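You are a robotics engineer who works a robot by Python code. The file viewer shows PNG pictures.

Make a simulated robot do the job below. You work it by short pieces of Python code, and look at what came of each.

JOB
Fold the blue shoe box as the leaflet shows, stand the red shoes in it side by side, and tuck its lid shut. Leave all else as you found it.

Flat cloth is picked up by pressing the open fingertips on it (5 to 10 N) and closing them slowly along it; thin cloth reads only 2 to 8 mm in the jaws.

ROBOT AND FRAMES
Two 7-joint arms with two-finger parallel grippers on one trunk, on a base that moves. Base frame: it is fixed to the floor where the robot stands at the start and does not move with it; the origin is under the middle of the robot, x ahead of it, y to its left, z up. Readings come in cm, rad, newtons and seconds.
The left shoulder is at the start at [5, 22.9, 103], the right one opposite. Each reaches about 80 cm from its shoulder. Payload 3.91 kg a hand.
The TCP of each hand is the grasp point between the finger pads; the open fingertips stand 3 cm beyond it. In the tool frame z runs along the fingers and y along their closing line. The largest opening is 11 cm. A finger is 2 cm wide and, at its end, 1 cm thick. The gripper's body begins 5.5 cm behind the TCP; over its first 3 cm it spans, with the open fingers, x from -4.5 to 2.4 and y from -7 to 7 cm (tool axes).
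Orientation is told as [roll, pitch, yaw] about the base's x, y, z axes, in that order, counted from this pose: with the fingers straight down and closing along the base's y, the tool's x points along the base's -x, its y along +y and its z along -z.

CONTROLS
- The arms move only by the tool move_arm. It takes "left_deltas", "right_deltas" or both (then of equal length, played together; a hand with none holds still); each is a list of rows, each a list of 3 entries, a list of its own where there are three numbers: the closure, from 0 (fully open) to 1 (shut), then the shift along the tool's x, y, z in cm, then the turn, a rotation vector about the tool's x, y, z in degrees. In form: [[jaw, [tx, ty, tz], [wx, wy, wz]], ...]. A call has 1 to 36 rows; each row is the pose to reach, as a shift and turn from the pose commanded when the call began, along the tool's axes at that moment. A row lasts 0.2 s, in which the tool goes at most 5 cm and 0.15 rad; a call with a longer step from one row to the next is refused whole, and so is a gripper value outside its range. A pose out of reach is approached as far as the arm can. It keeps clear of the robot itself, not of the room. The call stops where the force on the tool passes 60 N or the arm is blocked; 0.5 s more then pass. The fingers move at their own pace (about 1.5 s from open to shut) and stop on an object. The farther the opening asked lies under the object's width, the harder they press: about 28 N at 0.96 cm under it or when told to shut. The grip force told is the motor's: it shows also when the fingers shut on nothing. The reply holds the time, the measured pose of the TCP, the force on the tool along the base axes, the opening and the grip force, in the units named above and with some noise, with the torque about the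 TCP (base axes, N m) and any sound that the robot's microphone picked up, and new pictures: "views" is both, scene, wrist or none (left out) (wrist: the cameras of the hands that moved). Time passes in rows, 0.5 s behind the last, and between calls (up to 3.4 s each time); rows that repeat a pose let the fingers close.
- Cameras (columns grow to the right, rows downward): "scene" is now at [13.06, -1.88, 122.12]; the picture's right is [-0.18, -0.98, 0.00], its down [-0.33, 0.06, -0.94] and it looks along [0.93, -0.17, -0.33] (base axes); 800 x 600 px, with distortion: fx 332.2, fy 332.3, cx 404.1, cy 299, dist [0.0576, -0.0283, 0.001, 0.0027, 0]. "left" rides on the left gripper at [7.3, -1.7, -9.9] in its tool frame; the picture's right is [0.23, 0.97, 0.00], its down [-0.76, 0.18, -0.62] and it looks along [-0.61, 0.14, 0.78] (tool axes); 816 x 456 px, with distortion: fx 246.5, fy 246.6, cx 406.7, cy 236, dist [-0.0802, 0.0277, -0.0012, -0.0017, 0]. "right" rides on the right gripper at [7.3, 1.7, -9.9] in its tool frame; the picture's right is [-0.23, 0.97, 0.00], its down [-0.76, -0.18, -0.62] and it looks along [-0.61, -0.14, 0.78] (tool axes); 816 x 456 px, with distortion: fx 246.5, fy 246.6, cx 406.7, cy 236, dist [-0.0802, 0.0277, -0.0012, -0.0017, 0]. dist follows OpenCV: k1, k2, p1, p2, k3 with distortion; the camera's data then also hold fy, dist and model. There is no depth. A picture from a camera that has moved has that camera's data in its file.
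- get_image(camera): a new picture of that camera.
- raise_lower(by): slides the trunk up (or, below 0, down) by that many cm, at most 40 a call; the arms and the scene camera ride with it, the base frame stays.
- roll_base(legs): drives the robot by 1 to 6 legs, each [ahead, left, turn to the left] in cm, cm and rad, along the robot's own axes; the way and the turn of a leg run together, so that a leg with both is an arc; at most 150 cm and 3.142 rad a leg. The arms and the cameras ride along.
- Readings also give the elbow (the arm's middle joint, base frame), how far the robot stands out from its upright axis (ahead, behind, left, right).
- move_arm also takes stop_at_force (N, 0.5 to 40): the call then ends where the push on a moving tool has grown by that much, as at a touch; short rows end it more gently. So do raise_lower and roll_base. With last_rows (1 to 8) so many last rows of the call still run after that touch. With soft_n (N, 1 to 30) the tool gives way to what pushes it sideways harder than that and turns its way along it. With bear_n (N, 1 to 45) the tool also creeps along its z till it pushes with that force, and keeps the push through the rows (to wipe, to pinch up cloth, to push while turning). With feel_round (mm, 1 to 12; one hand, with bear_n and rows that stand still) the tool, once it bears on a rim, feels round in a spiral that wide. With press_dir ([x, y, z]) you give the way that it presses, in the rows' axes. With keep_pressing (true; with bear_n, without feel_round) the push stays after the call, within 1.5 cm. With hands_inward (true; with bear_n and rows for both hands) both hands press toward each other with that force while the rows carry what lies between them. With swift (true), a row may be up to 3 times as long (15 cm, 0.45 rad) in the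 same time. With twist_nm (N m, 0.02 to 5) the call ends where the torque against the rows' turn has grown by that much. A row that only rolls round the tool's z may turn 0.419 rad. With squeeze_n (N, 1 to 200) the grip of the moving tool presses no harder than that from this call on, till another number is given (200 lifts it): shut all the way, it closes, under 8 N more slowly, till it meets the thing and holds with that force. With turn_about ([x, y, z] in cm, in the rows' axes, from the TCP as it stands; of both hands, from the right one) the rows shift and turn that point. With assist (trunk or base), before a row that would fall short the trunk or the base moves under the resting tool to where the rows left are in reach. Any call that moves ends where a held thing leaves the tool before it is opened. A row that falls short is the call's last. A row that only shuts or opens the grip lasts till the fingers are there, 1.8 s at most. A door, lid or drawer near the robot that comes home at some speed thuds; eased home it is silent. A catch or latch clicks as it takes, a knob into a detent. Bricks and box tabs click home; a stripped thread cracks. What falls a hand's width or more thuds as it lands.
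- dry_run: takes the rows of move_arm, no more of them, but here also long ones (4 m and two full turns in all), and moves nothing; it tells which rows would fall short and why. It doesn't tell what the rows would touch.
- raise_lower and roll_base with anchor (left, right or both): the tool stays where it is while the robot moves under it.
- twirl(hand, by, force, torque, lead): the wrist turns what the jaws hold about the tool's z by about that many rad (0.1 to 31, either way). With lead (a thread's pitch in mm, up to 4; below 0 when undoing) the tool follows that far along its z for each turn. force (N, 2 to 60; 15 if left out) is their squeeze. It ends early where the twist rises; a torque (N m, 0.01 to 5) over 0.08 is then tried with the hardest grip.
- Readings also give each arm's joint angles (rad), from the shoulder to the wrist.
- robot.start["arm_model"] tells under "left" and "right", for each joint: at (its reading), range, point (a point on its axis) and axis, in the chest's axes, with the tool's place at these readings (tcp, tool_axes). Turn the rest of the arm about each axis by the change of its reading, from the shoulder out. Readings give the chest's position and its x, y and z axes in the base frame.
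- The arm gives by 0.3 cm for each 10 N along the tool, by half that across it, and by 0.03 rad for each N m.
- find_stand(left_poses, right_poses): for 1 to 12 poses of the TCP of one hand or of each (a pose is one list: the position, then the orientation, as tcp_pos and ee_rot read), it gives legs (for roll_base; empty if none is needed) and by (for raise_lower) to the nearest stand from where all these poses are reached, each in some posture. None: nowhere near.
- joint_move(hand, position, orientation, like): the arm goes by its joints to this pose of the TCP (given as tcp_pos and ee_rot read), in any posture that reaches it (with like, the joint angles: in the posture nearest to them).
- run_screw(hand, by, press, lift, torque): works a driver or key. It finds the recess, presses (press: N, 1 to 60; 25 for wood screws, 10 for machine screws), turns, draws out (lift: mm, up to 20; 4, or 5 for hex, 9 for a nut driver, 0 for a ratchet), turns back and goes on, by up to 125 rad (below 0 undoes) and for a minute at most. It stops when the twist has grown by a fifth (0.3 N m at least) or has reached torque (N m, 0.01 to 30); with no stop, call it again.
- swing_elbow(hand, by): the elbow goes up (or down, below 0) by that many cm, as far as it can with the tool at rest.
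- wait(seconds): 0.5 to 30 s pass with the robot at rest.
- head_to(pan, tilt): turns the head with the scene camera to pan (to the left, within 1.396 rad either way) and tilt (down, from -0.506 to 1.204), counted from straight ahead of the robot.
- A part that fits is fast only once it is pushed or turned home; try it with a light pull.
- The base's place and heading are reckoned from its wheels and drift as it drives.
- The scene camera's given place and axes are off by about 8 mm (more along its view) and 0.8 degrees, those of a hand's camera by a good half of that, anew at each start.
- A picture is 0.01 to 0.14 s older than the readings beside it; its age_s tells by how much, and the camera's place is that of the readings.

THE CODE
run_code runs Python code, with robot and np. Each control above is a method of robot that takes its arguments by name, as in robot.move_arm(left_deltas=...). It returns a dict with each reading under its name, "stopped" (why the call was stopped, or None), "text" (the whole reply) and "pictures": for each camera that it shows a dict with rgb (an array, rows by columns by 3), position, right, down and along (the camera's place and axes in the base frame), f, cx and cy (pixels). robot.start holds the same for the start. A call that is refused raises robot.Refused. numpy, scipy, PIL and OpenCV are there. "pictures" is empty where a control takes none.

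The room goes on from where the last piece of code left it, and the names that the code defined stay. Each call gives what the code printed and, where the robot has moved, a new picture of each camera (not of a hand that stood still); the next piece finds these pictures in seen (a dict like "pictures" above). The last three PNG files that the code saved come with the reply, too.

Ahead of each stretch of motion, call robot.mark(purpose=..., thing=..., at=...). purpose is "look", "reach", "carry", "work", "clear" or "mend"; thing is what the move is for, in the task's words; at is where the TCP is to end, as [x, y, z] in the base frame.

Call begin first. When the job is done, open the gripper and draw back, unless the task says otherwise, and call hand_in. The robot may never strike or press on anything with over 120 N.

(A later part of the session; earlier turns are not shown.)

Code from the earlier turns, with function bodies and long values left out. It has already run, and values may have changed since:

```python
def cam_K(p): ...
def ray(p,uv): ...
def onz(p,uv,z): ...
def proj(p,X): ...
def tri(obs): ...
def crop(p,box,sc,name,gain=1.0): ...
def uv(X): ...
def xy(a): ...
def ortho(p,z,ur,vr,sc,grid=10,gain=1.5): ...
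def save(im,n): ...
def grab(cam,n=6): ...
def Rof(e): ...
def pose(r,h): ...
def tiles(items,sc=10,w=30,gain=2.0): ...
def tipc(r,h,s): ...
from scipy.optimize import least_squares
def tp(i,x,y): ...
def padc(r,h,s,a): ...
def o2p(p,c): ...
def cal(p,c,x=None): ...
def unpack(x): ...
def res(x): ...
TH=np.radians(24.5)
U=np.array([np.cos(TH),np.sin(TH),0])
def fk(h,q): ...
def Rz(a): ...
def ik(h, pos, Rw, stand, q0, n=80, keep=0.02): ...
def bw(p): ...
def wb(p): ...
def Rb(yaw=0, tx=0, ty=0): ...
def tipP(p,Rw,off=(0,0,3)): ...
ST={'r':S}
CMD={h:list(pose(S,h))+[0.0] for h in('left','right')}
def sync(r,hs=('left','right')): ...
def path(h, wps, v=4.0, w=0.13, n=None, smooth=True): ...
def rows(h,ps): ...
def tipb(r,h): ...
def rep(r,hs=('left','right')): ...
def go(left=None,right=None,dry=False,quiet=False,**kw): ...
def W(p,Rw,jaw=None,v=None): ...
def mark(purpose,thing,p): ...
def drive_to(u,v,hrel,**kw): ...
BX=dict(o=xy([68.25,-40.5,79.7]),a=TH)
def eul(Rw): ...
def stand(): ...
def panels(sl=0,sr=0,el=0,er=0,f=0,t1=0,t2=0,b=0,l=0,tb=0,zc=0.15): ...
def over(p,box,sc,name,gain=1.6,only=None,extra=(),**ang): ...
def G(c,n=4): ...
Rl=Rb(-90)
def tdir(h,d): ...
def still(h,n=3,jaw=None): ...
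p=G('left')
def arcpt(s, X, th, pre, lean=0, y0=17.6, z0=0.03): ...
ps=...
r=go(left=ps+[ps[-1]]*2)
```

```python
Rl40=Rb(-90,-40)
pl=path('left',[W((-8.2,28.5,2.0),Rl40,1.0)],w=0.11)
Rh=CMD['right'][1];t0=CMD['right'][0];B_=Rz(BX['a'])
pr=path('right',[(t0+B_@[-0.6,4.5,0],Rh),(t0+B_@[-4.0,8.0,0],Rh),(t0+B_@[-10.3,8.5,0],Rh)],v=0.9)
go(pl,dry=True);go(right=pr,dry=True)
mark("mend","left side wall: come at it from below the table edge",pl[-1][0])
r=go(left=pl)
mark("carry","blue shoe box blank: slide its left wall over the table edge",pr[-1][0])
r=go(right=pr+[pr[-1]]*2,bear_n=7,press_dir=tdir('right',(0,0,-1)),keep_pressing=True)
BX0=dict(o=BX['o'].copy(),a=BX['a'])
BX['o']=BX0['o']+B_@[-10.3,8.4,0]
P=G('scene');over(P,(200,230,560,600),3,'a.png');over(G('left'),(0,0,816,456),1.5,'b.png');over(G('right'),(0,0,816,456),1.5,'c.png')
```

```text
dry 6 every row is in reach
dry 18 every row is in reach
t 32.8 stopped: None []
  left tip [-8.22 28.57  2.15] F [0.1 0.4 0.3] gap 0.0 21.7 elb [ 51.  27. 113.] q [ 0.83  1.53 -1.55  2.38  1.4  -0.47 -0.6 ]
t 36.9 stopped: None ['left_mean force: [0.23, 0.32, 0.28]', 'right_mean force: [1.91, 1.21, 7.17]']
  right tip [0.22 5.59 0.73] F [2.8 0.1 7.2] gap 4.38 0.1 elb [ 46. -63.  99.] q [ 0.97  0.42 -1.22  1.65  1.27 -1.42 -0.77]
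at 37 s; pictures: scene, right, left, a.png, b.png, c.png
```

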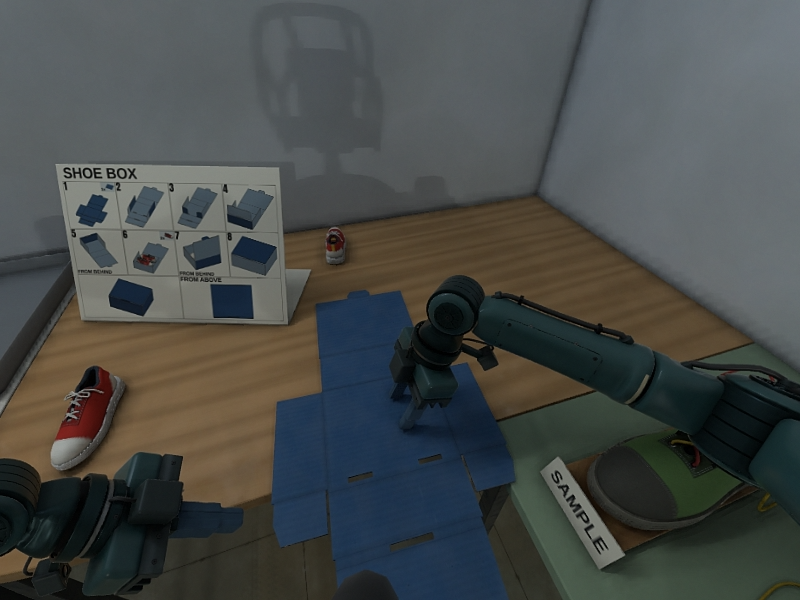

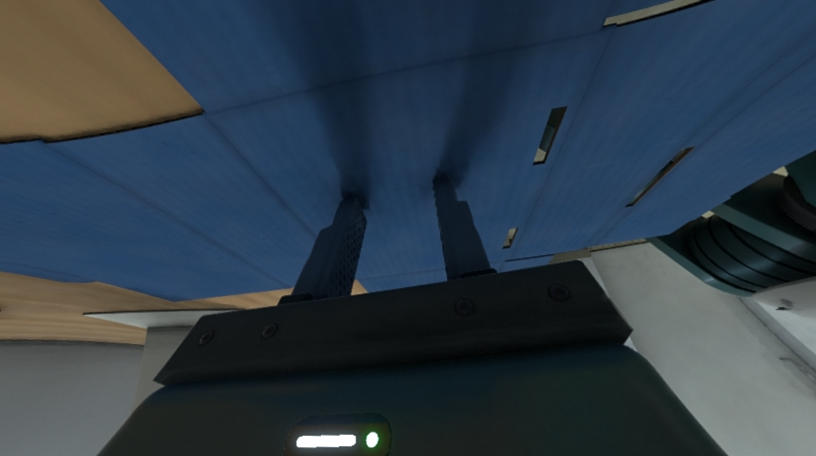

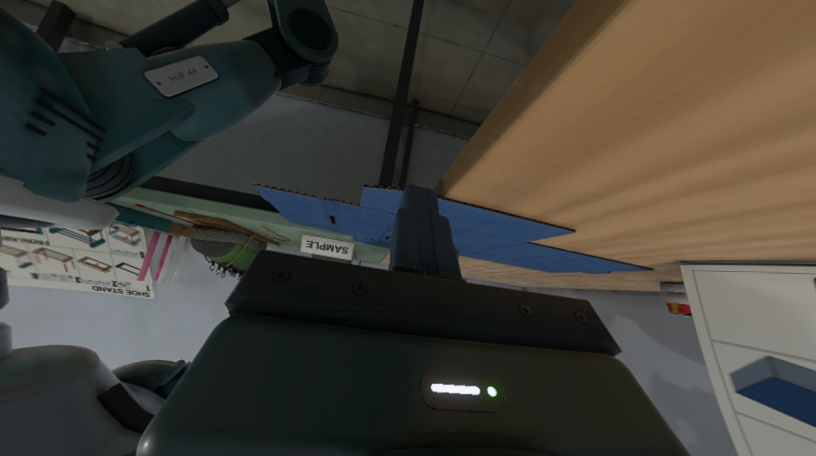

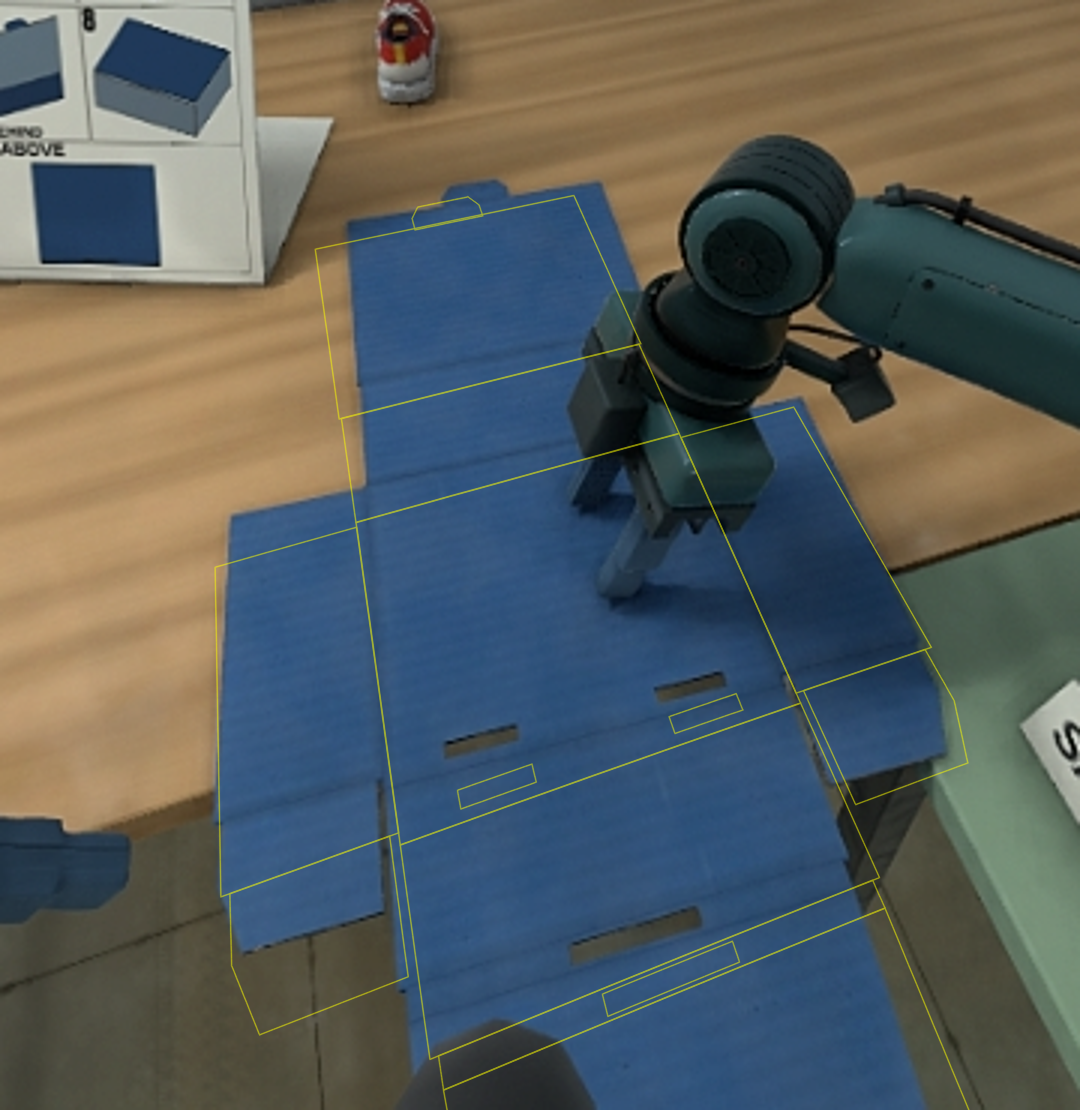

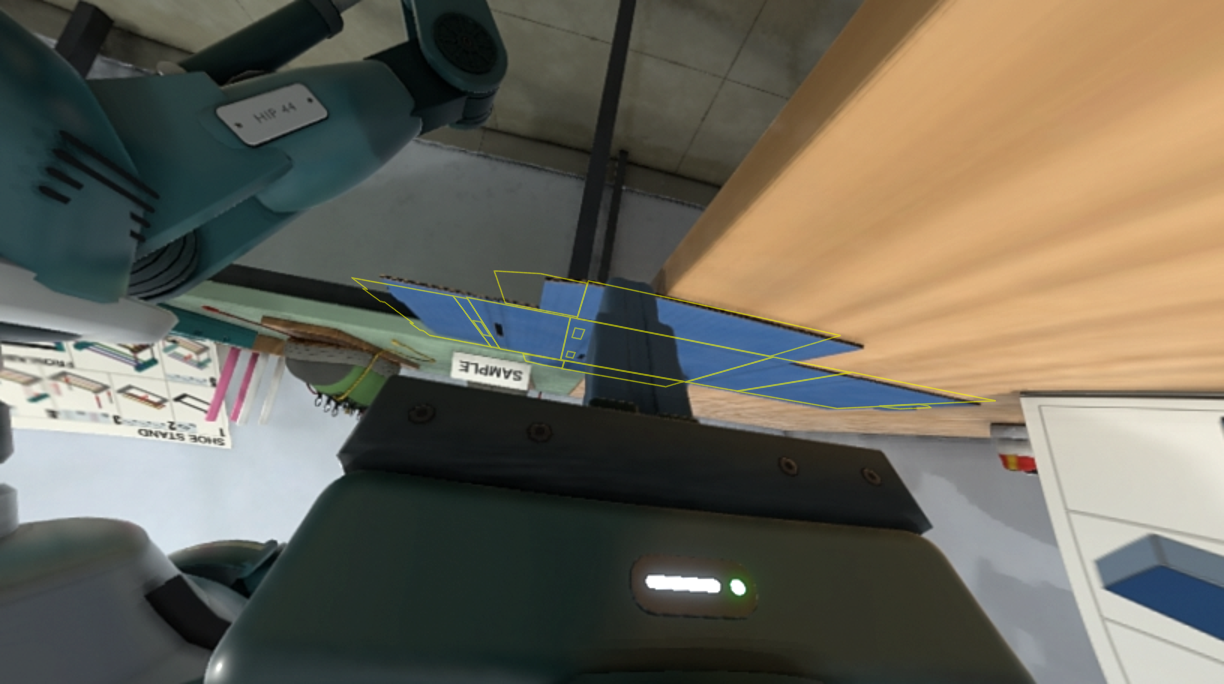

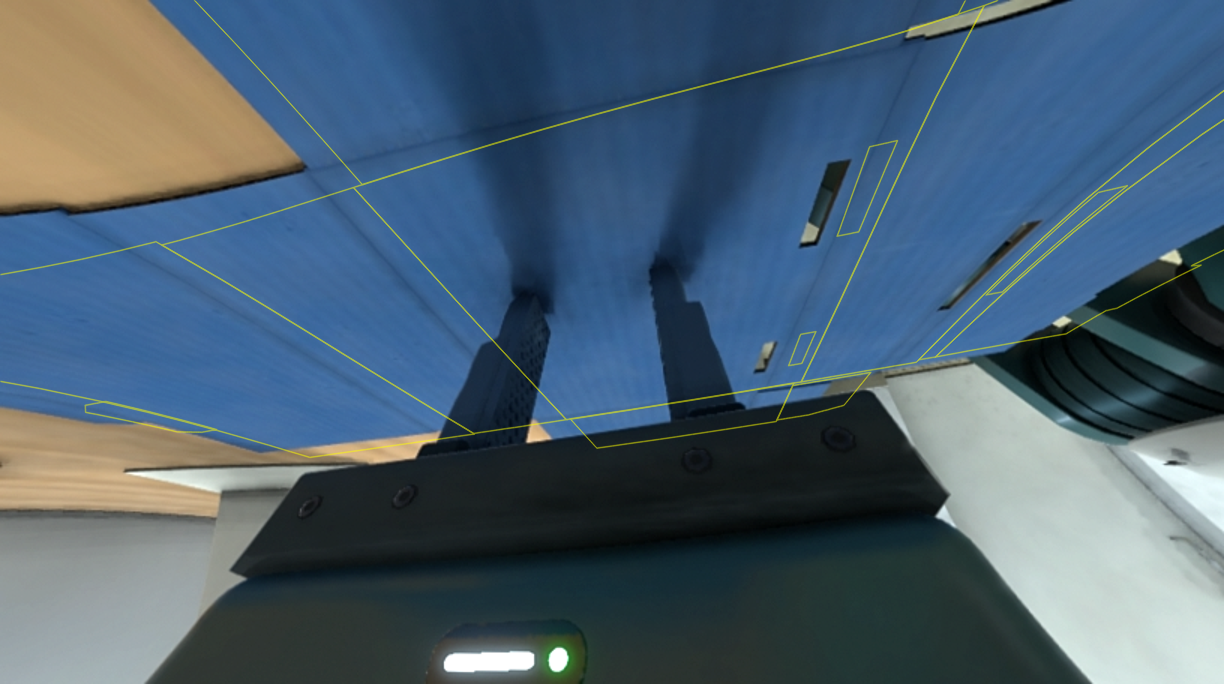

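```python
ANG=dict(sl=0,sr=0,el=0,er=0,f=0,t1=0,t2=0,b=0,l=0,tb=0)
def fitbox(obs,free=('x','y','a'),zc=0.2,apply=True):
    # obs: (picture, panel, corner index or list of indices (mean), pixel)
    o0=BX['o'].copy();a0=BX['a']
    def mk(x):
        d=dict(zip(free,x));A={**ANG,**{k:v for k,v in d.items() if k in ANG}}
        return A,o0+np.array([d.get('x',0),d.get('y',0),d.get('z',0)]),a0+np.radians(d.get('a',0))
    def rs(x):
        A,o,a=mk(x);pn=panels(zc=zc,**A)
        return np.concatenate([proj(p,o+Rz(a)@pn[k][np.atleast_1d(i)].mean(0))[0]-np.array(q) for p,k,i,q in obs])
    s=least_squares(rs,[ANG.get(k,0) for k in free],loss='soft_l1');A,o,a=mk(s.x)
    print('res',s.fun.round(1));print('uv',uv(o).round(2),'rel',round(np.degrees(a-TH),2),{k:round(float(v),1) for k,v in A.items()})
    if apply: BX['o']=o;BX['a']=a;ANG.update(A)
def cp(box,sc): return lambda x,y:(box[0]+(x+.5)/sc-.5,box[1]+(y+.5)/sc-.5)
c=cp((200,230),3)
fitbox([(P,'lid',2,c(347,220)),(P,'lid',3,c(601,182)),(P,'sidel',2,c(231,516)),(P,'sider',2,c(803,398)),(P,'slotl',[0,1,2,3],c(481,741)),(P,'slotr',[0,1,2,3],c(690,686)),(P,'slot',[0,1,2,3],c(636,935)),(P,'earl',3,c(243,951)),(P,'earl',4,c(383,912)),(P,'earr',3,c(946,754))])
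print(uv(bw([[0.47,16.7,0],[0.47,-16.7,0],[38.65,9.55,0]])))
save(ortho(P,79.9,(45,105),(-60,0),16,grid=5,gain=1.8),'a.png')
rep(ST['r'])
```

```text
res [ 0.1  0.2  0.1 -0.3 -0.1 -0.3 -0.2 -0.1  0.3 -0.4  0.1  0.1  0.  -0.1 -1.1  0.6  0.1 -0.2  0.5 -0. ]
uv [ 59.62 -31.8   79.87] rel -4.17 {'sl': 0.0, 'sr': 0.0, 'el': 0.0, 'er': 0.0, 'f': 0.0, 't1': 0.0, 't2': 0.0, 'b': 0.0, 'l': 0.0, 'tb': 0.0}
[[ 61.305 -15.178  79.87 ]
 [ 58.874 -48.489  79.87 ]
 [ 98.863 -25.087  79.87 ]]
t 36.9 stopped: None ['left_mean force: [0.23, 0.32, 0.28]', 'right_mean force: [1.91, 1.21, 7.17]']
  left tip [-1.   19.88  2.16] F [-0.4 -0.3  0.8] gap 0.0 21.9 elb [ 51.  27. 113.] q [ 0.83  1.53 -1.55  2.38  1.41 -0.48 -0.6 ]
  right tip [ 9.05 -2.46  0.73] F [2.8 0.3 7.2] gap 4.38 0.1 elb [ 46. -63.  99.] q [ 0.97  0.42 -1.22  1.65  1.27 -1.42 -0.77]
at 37 s; pictures: a.png
```

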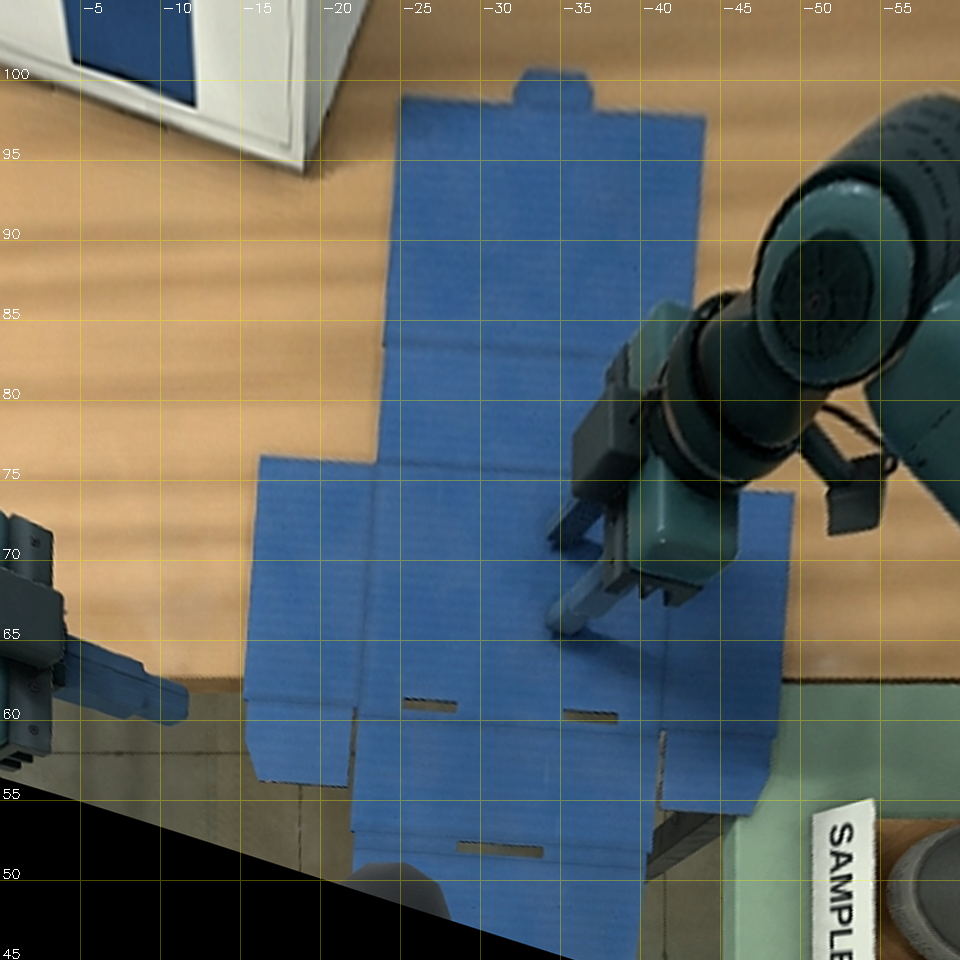

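```python
mark("clear","right elbow above the sample shoe",CMD['right'][0])
r=robot.swing_elbow(hand='right',by=11);ST['r']=r;rep(r,['right']);sync(r,['right'])
Rh=CMD['right'][1];t0=CMD['right'][0]
pr=path('right',[(t0-2.3*U,Rh)],v=0.5)
mark("carry","blue shoe box blank: a little further over the table edge",pr[-1][0])
r=go(right=still('right',2)+pr+[pr[-1]]*2,bear_n=8,press_dir=tdir('right',(0,0,-1)),keep_pressing=True)
def edgefit(pics,free=('x','y','a'),use=None,zc=0.2,rng=6,it=3,verbose=True):
    # fit the outline of the blue card against non-blue ground
    E={'lid':[(1,2),(3,0)],'back':[(1,2),(3,0)],'sidel':[(1,2),(2,3)],'sider':[(1,2),(2,3)],'earl':[(1,2),(2,3),(3,4)],'earr':[(1,2),(2,3),(3,4)],'inner':[(1,2),(11,0),(6,7)],'lidend':[(2,3)]}
    if use is not None: E=use
    o0=BX['o'].copy();a0=BX['a']
    def mk(x):
        d=dict(zip(free,x));A={**ANG,**{k:v for k,v in d.items() if k in ANG}}
        return A,o0+np.array([d.get('x',0),d.get('y',0),d.get('z',0)]),a0+np.radians(d.get('a',0))
    def pts(x,dt=0):
        A,o,a=mk(x);pn=panels(zc=zc,**A);pn['lidend']=pn['lid']
        return o+np.array([pn[k][i]+(pn[k][j]-pn[k][i])*(t+dt) for k in E for i,j in E[k] for t in np.linspace(.1,.9,max(2,int(np.linalg.norm(pn[k][j]-pn[k][i])+.5)))])@Rz(a).T
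    x=np.array([ANG.get(k,0) for k in free],float)
    from scipy.ndimage import map_coordinates
    for k_ in range(it):
        M=[]
        for p in pics:
            im=p['rgb'].astype(float);bl=np.clip((im[...,2]-im[...,0])/(im.sum(2)/3+8),-.3,.9)
            X=pts(x);q=proj(p,X);t=proj(p,pts(x,.01))-q;t/=np.linalg.norm(t,axis=1,keepdims=True);n=t[:,::-1]*[1,-1]
            d=X-p['position'];vis=(d@p['along'])/np.linalg.norm(d,axis=1)>.45
            ss=np.arange(-rng/(1+k_*.6),rng/(1+k_*.6)+.01,.25)
            for i in range(len(q)):
                if not(vis[i] and 8<q[i,0]<im.shape[1]-8 and 8<q[i,1]<im.shape[0]-8): continue
                pr_=map_coordinates(bl,[q[i,1]+n[i,1]*ss,q[i,0]+n[i,0]*ss],order=1)
                lo,hi=sorted((pr_[:3].mean(),pr_[-3:].mean()))
                if hi<.6 or lo>.1: continue
                j=np.where(np.diff(np.sign(pr_-(lo+hi)/2))!=0)[0]
                if len(j)==1: M.append((p,i,q[i]+n[i]*(ss[j[0]]+.125),n[i]))
        def rs(x):
            X=pts(x);pj={id(p):proj(p,X) for p in pics}
            return np.array([(pj[id(p)][i]-q)@n for p,i,q,n in M])
        s=least_squares(rs,x,loss='soft_l1',f_scale=.7);x=s.x
    A,o,a=mk(x);BX['o']=o;BX['a']=a;ANG.update(A)
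    if verbose: print('n',len(M),'rms',np.sqrt(np.mean(s.fun**2)).round(2),'uv',uv(o).round(2),'rel',round(np.degrees(a-TH),2),{k:round(float(v),1) for k,v in A.items() if v})
BX['o']=BX['o']-1.9*U
P=G('scene');edgefit([P],rng=9)
print(uv(bw([[0.47,16.7,0]])))
over(P,(200,230,560,600),3,'a.png',**ANG)
```

```text
t 38.3 stopped: None []
  right tip [ 9.03 -2.44  0.74] F [ 2.  -0.2  7.2] gap 4.38 0.2 elb [ 50. -65. 110.] q [ 1.4   0.44 -1.78  1.64  1.62 -1.02 -0.72]
t 40.4 stopped: None ['left_mean force: [-0.25, 0.38, -0.46]', 'right_mean force: [2.73, 0.62, 7.19]']
  right tip [ 6.88 -2.55  0.76] F [ 2.7 -0.   4.9] gap 4.38 0.1 elb [ 49. -66. 110.] q [ 1.4   0.49 -1.8   1.75  1.57 -1.   -0.65]
n 115 rms 0.33 uv [ 57.56 -31.73  79.87] rel -4.31 {}
[[ 59.288 -15.112  79.87 ]]
at 40 s; pictures: scene, right, a.png
```

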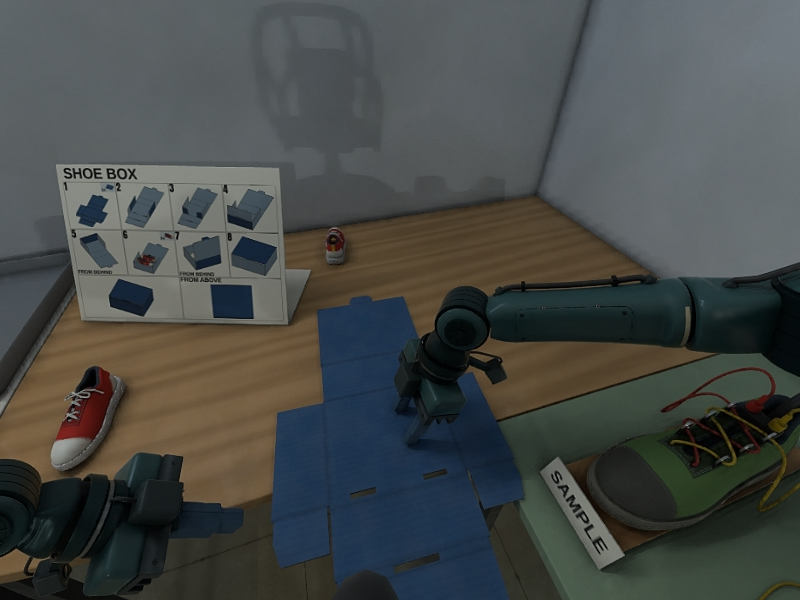

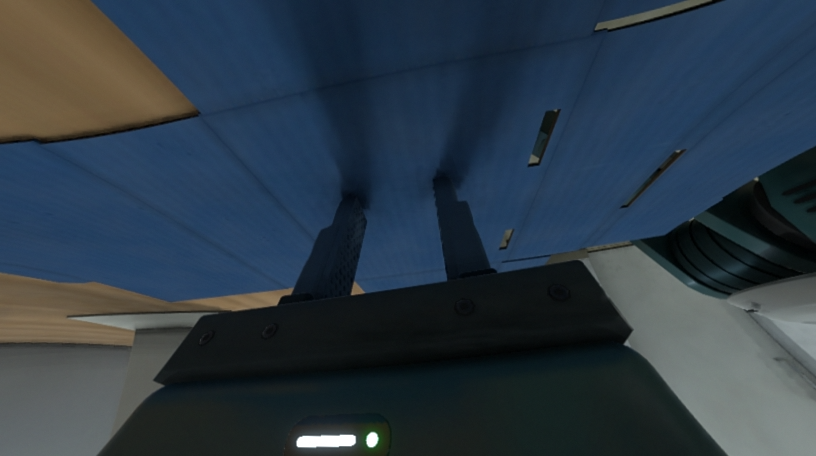

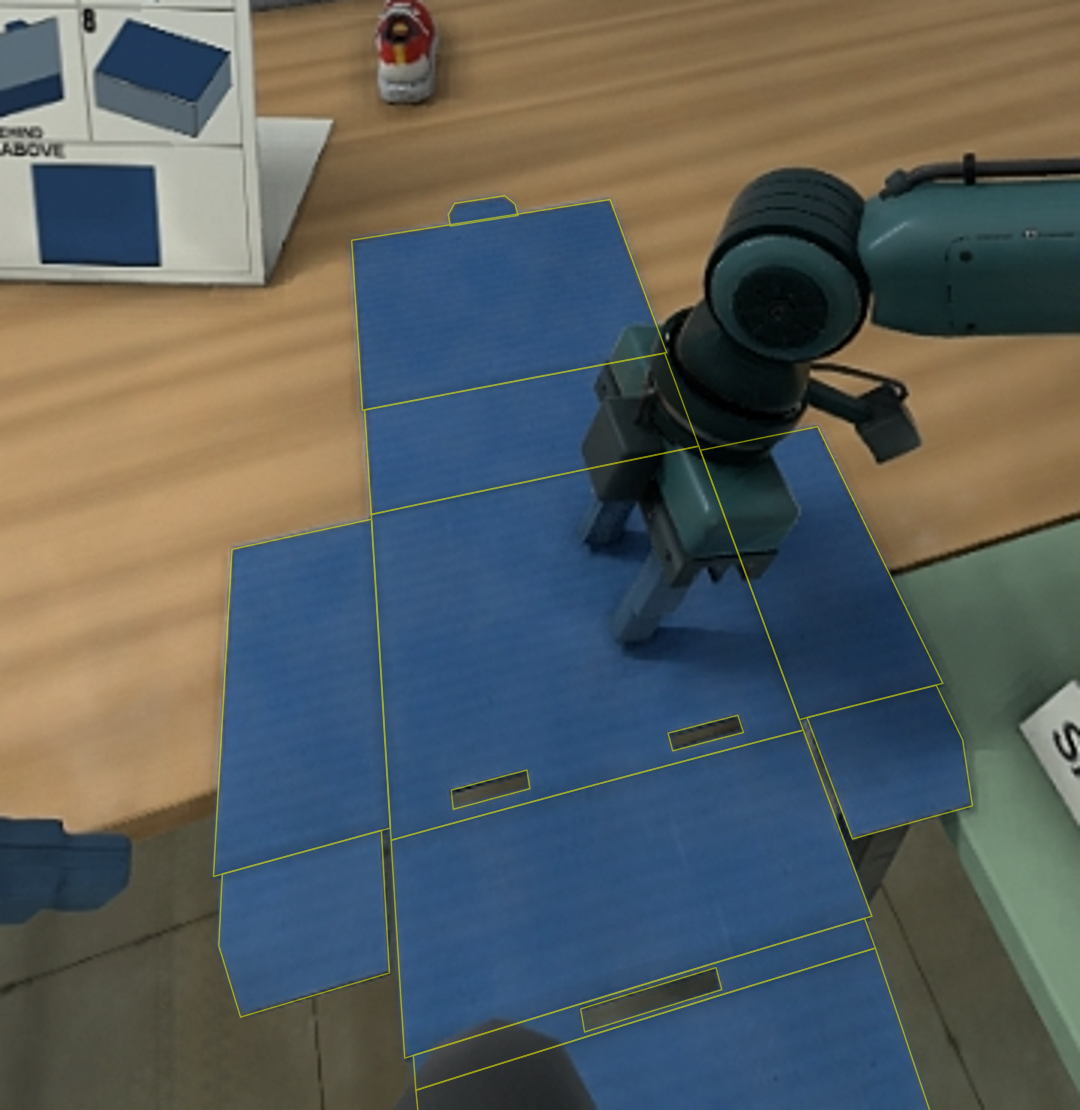

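```python
def wallpt(s,X,th,lean=40,d=None,r=5.0,yaw=None,out=0):
    t=np.radians(th);Rw=Rb(-90*s if yaw is None else yaw,-lean*s);fa=np.radians(90-lean)
    n=np.array([np.sin(t),-np.cos(t)])*.15
    if th<90-lean:
        d=1.5+(7.28-r-1.5)*max(th,0)/(90-lean) if d is None else d
        e=7.28*np.array([np.cos(t),np.sin(t)])+n-d*np.array([np.cos(fa),np.sin(fa)])
    else: e=r*np.array([np.cos(t),np.sin(t)])+n
    return (tipP((X,s*(9.42+e[0]+out),.15+e[1]),Rw,(-1,0,3)),Rw,1.0)
ps=path('left',[wallpt(1,1.8,-2,out=1.6),wallpt(1,1.8,-2,out=0.1)+(1.0,)],v=2.0)
ps+=[wallpt(1,1.8,a) for a in(2,7,13,20,27,35)]+[wallpt(1,1.8+k*.15,a) for k,a in enumerate((43,51,60,69,78,87,95,101,105))]
go(ps,dry=True)
mark("work","fold the left side wall up",ps[-1][0])
r=go(left=ps+[ps[-1]]*2);rep(r,['right'])
ANG['sl']=105
over(G('scene'),(200,230,560,600),3,'a.png',**ANG);over(G('right'),(200,100,700,330),2.4,'b.png',**ANG)
```

```text
dry 19 every row is in reach
t 44.8 stopped: None ['left_mean force: [-2.51, 1.97, 0.78]', 'right_mean force: [1.1, -3.62, 8.55]']
  left tip [2.9  9.25 4.65] F [-1.4  2.6  1.8] gap 0.0 22.0 elb [ 60.  21. 106.] q [ 0.98  1.13 -1.49  2.34  1.19 -0.73 -0.17]
t 44.8 stopped: None ['left_mean force: [-2.51, 1.97, 0.78]', 'right_mean force: [1.1, -3.62, 8.55]']
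  right tip [ 8.76 -2.65  0.74] F [ 0.4 -3.1  6.1] gap 4.39 0.1 elb [ 49. -66. 110.] q [ 1.4   0.49 -1.8   1.75  1.58 -1.01 -0.65]
at 45 s; pictures: scene, left, a.png, b.png
```

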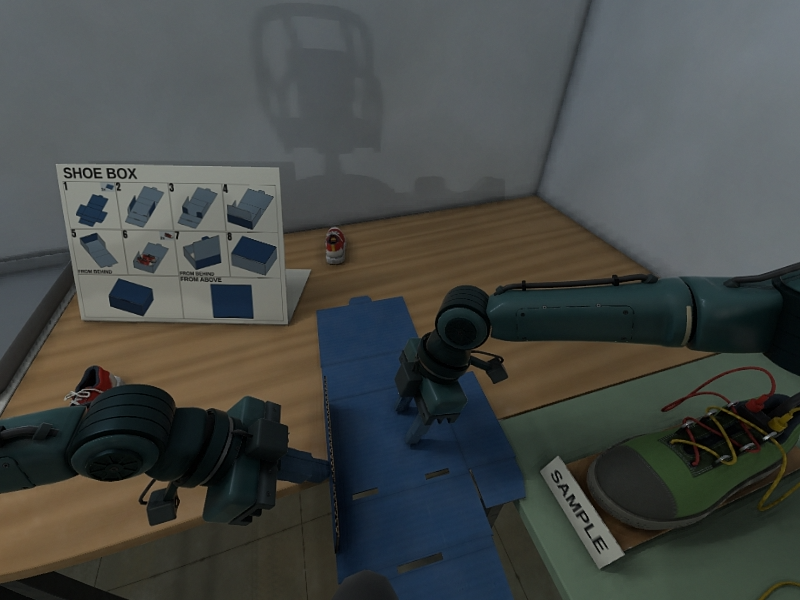

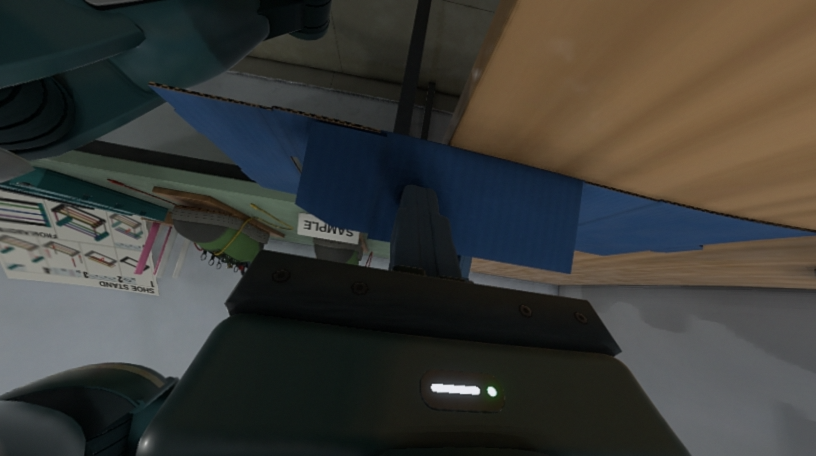

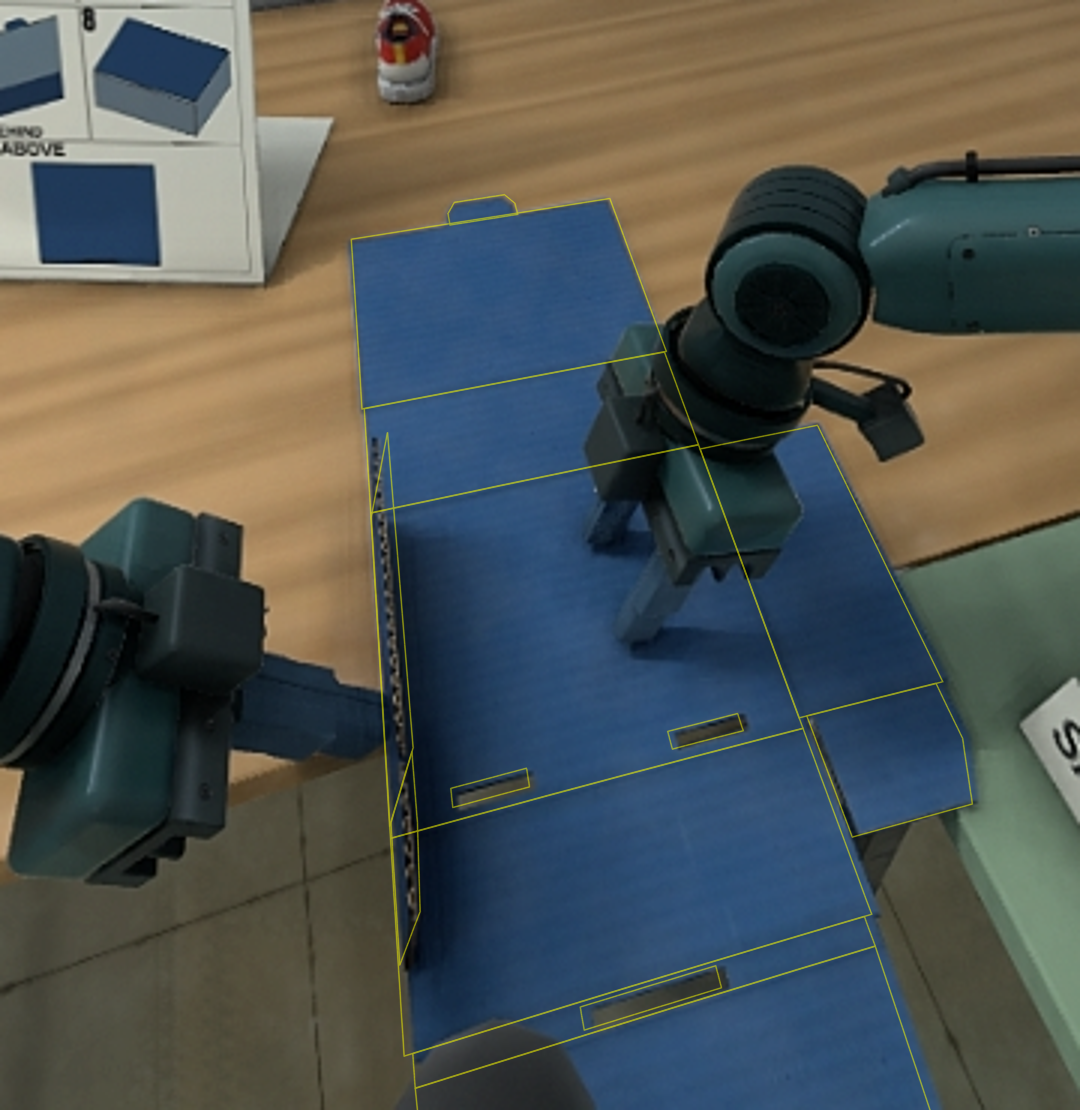

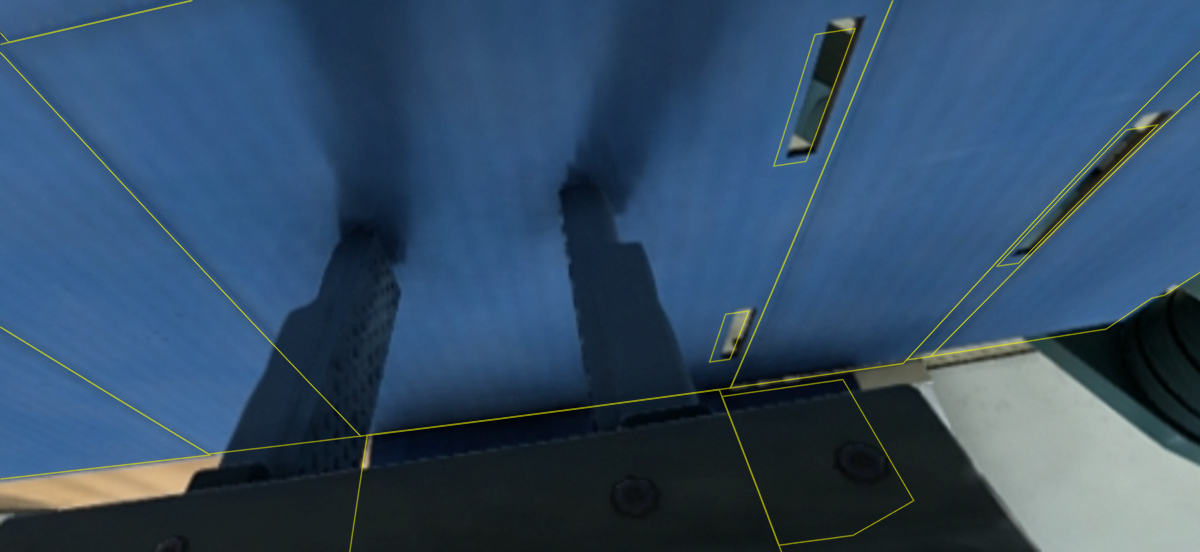

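```python
ps=path('left',[wallpt(1,2.6,85),wallpt(1,1.5,62)],v=1.2)
mark("work","left side wall: ease off",ps[-1][0])
r=go(left=ps+[ps[-1]]*2);rep(r,['right'])
P=G('scene');Lp=G('left')
FL={'lid':[(1,2),(3,0)],'back':[(1,2),(3,0)],'sider':[(1,2),(2,3)],'earr':[(1,2),(2,3),(3,4)],'inner':[(1,2),(11,0),(6,7)],'front':[(1,2),(3,0)],'lidend':[(2,3)]}
edgefit([P],use=FL)
ANG['sl']=75
over(P,(250,350,450,600),4.5,'a.png',**ANG);over(Lp,(200,60,700,330),2.4,'b.png',**ANG)
```

```text
t 46.1 stopped: None ['left_mean force: [-0.58, 0.36, -0.46]', 'right_mean force: [0.01, -3.34, 7.48]']
  left tip [ 1.47 12.57  4.15] F [-0.3  1.2 -1.4] gap 0.0 21.8 elb [ 57.  24. 109.] q [ 0.94  1.27 -1.51  2.39  1.23 -0.66 -0.28]
t 46.1 stopped: None ['left_mean force: [-0.58, 0.36, -0.46]', 'right_mean force: [0.01, -3.34, 7.48]']
  right tip [ 8.76 -2.64  0.74] F [-1.6 -3.2  7.7] gap 4.39 0.0 elb [ 49. -66. 110.] q [ 1.4   0.49 -1.8   1.75  1.58 -1.01 -0.65]
n 86 rms 0.28 uv [ 57.39 -31.99  79.87] rel -3.62 {'sl': 105.0}
at 46 s; pictures: scene, left, a.png, b.png
```

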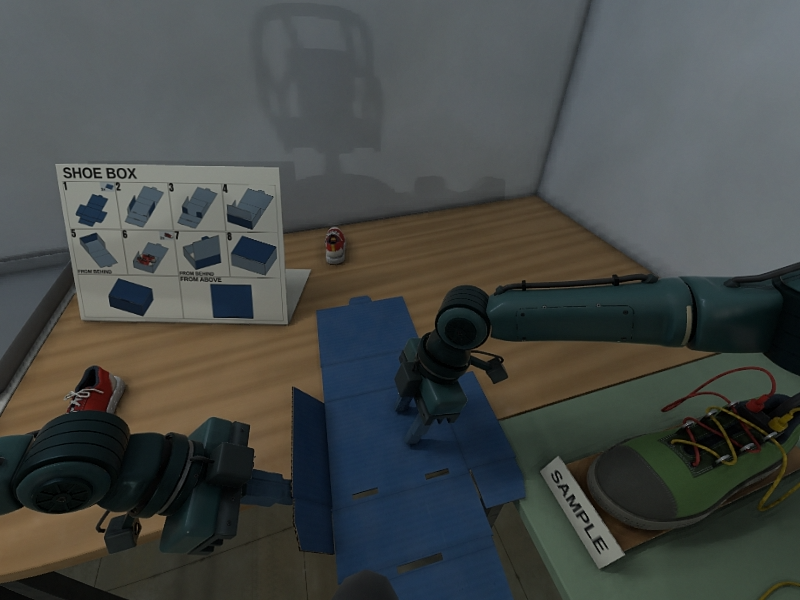

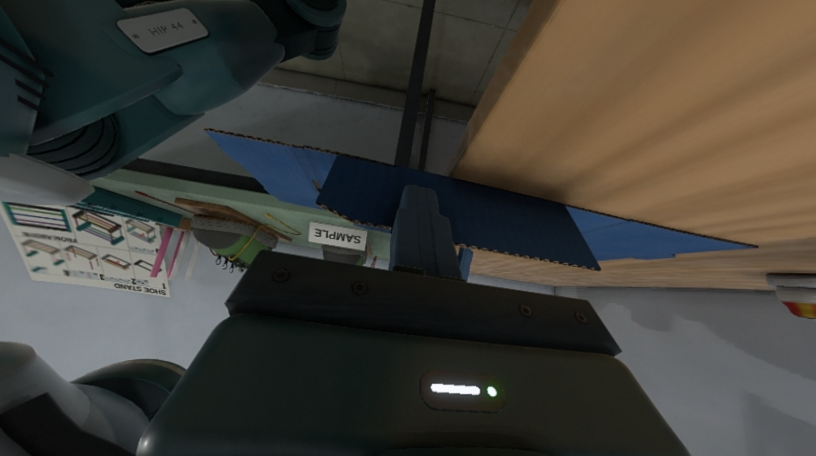

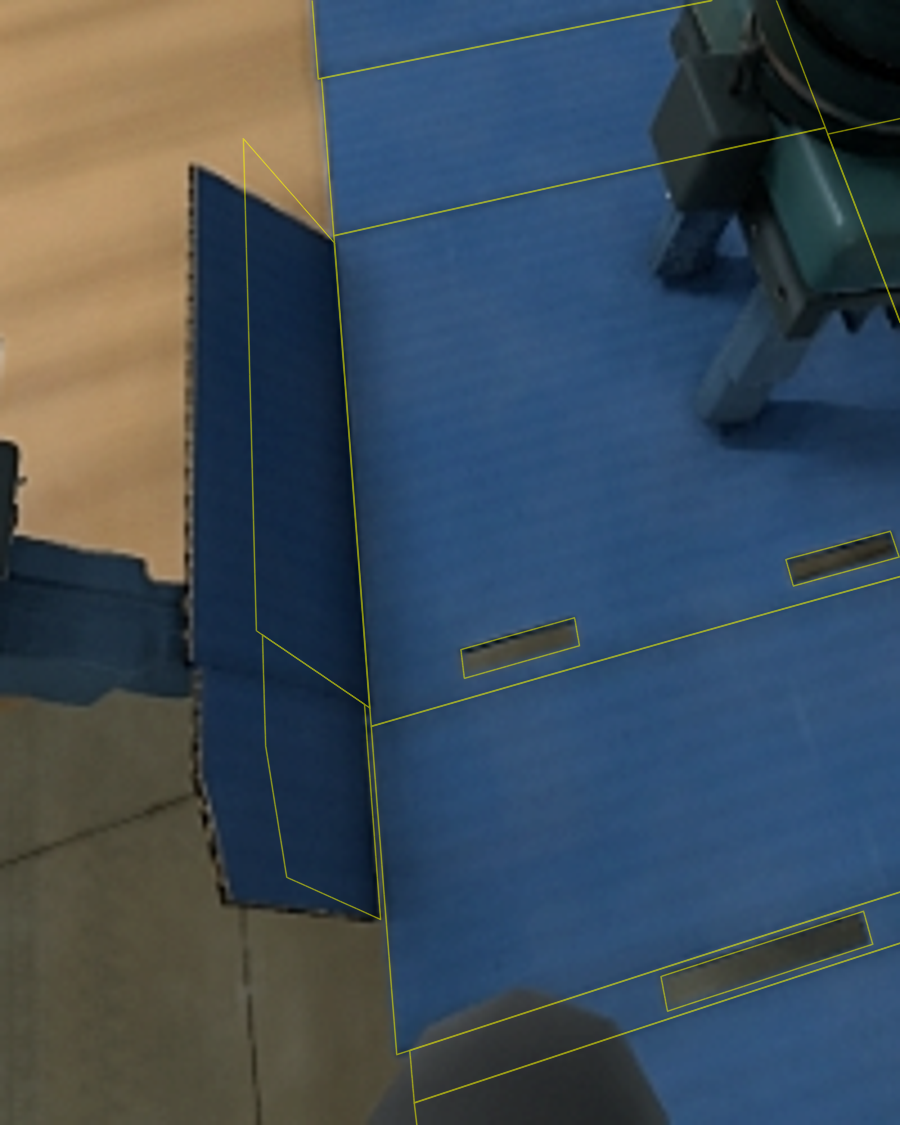

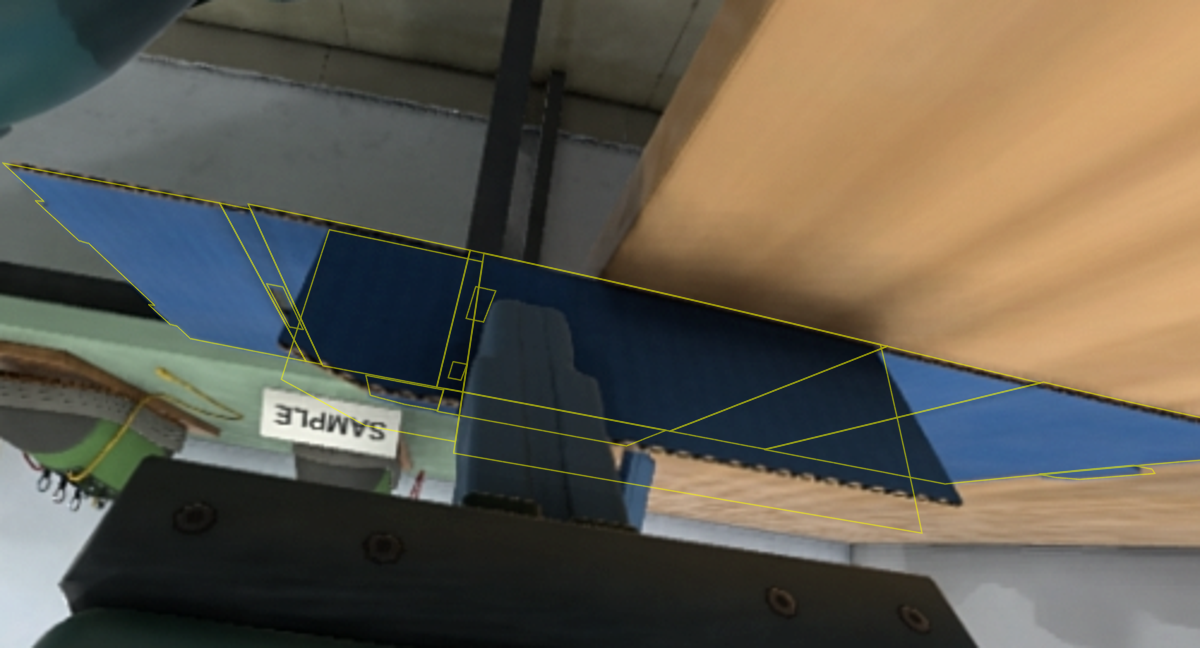

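```python
c=cp((250,350),4.5)
fitbox([(P,'sidel',2,c(192,165)),(P,'earl',3,c(224,903))],free=('sl','el'))
def wp2(s,X,th,**k): return wallpt(s,X,th,lean=min(40,168-th),**k)
ps=[wp2(1,X,a) for X,a in((2,70),(2.7,81),(3.5,92),(4.3,103),(5,113),(5.5,122),(5.8,129),(6,134),(6,137))]
go(ps,dry=True)
mark("work","left side wall: overbend to set its crease",ps[-1][0])
r=go(left=ps+[ps[-1]]*3);rep(r,['right'])
P=G('scene');ANG['sl']=135;ANG['el']=0
edgefit([P],use=FL)
over(P,(250,350,450,600),4.5,'a.png',**ANG)
```

```text
res [-0.3 -0.5  0.1  0.3]
uv [ 57.39 -31.99  79.87] rel -3.62 {'sl': 59.6, 'sr': 0.0, 'el': -0.4, 'er': 0.0, 'f': 0.0, 't1': 0.0, 't2': 0.0, 'b': 0.0, 'l': 0.0, 'tb': 0.0}
dry 9 every row is in reach
t 48.6 stopped: None ['left_mean force: [-2.81, 1.78, 2.27]', 'right_mean force: [1.93, -1.54, 8.49]']
  left tip [6.02 6.73 3.46] F [-1.6  1.8  1.9] gap 0.0 21.6 elb [ 64.  16. 105.] q [ 1.06  0.92 -1.5   2.21  1.15 -0.94 -0.04]
t 48.6 stopped: None ['left_mean force: [-2.81, 1.78, 2.27]', 'right_mean force: [1.93, -1.54, 8.49]']
  right tip [ 8.96 -2.44  0.73] F [ 1.3 -1.4  7.5] gap 4.4 0.1 elb [ 49. -66. 110.] q [ 1.4   0.49 -1.8   1.74  1.57 -1.   -0.65]
n 90 rms 0.28 uv [ 57.48 -31.92  79.87] rel -4.12 {'sl': 135.0}
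at 49 s; pictures: scene, left, a.png
```

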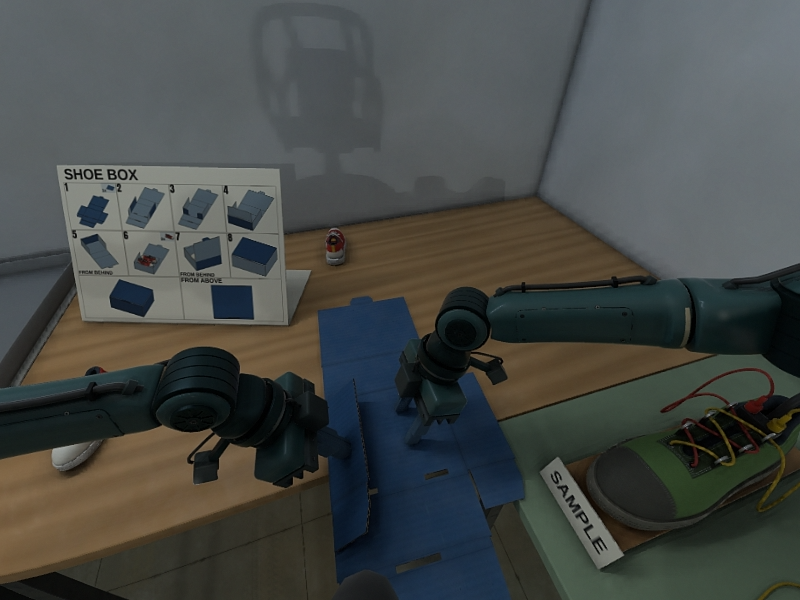

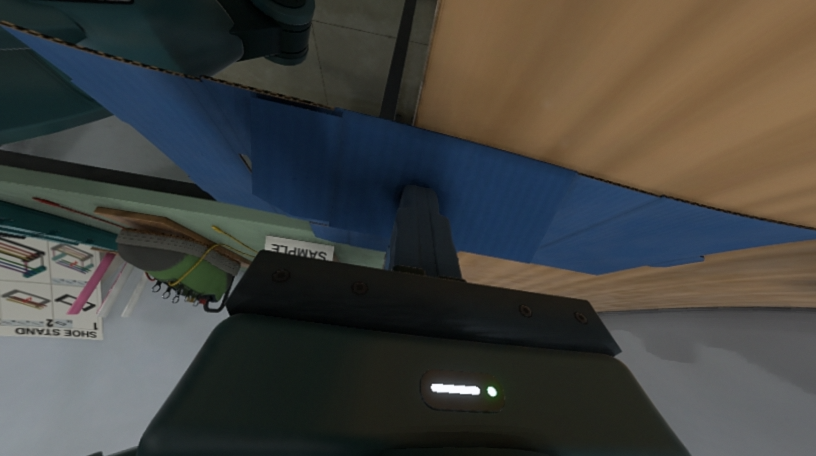

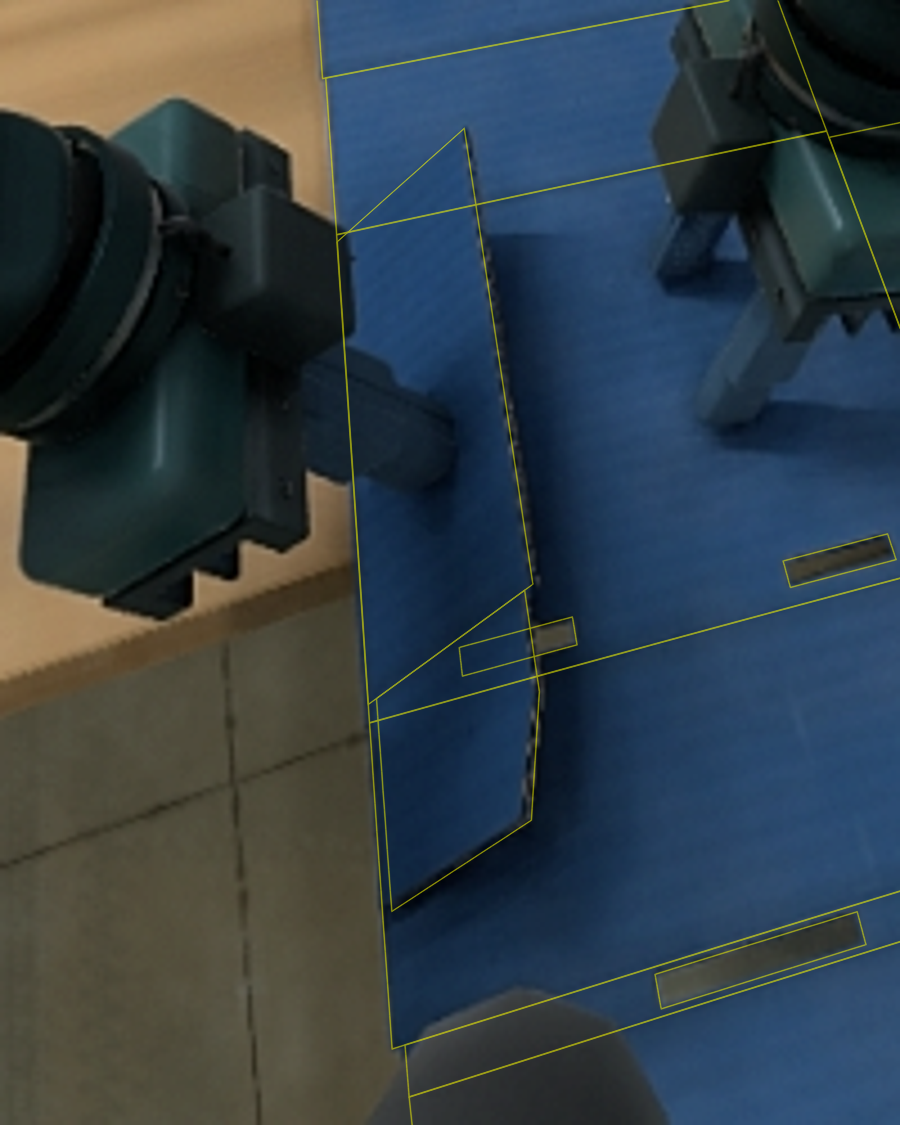

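```python
ps=[wp2(1,X,a) for X,a in((5.9,132),(5.6,123),(5.1,112),(4.4,101),(3.5,90),(2.6,80),(1.8,72))]
mark("work","left side wall: ease off",ps[-1][0])
r=go(left=ps+[ps[-1]]*3);rep(r,['right'])
P=G('scene');ANG['sl']=72
edgefit([P],use=FL)
over(P,(250,350,450,600),4.5,'a.png',**ANG)
```

```text
t 50.7 stopped: None ['left_mean force: [-0.31, 0.21, -0.38]', 'right_mean force: [1.54, -1.45, 8.64]']
  left tip [ 1.91 11.86  4.39] F [ 0.2  0.  -0.9] gap 0.0 22.1 elb [ 57.  23. 108.] q [ 0.93  1.23 -1.5   2.38  1.19 -0.68 -0.23]
t 50.7 stopped: None ['left_mean force: [-0.31, 0.21, -0.38]', 'right_mean force: [1.54, -1.45, 8.64]']
  right tip [ 8.78 -2.36  0.78] F [ 1.  -2.2  8.3] gap 4.4 0.0 elb [ 49. -66. 110.] q [ 1.4   0.49 -1.8   1.74  1.57 -1.   -0.65]
n 85 rms 0.28 uv [ 57.45 -31.93  79.87] rel -3.95 {'sl': 72.0}
at 51 s; pictures: scene, left, a.png
```

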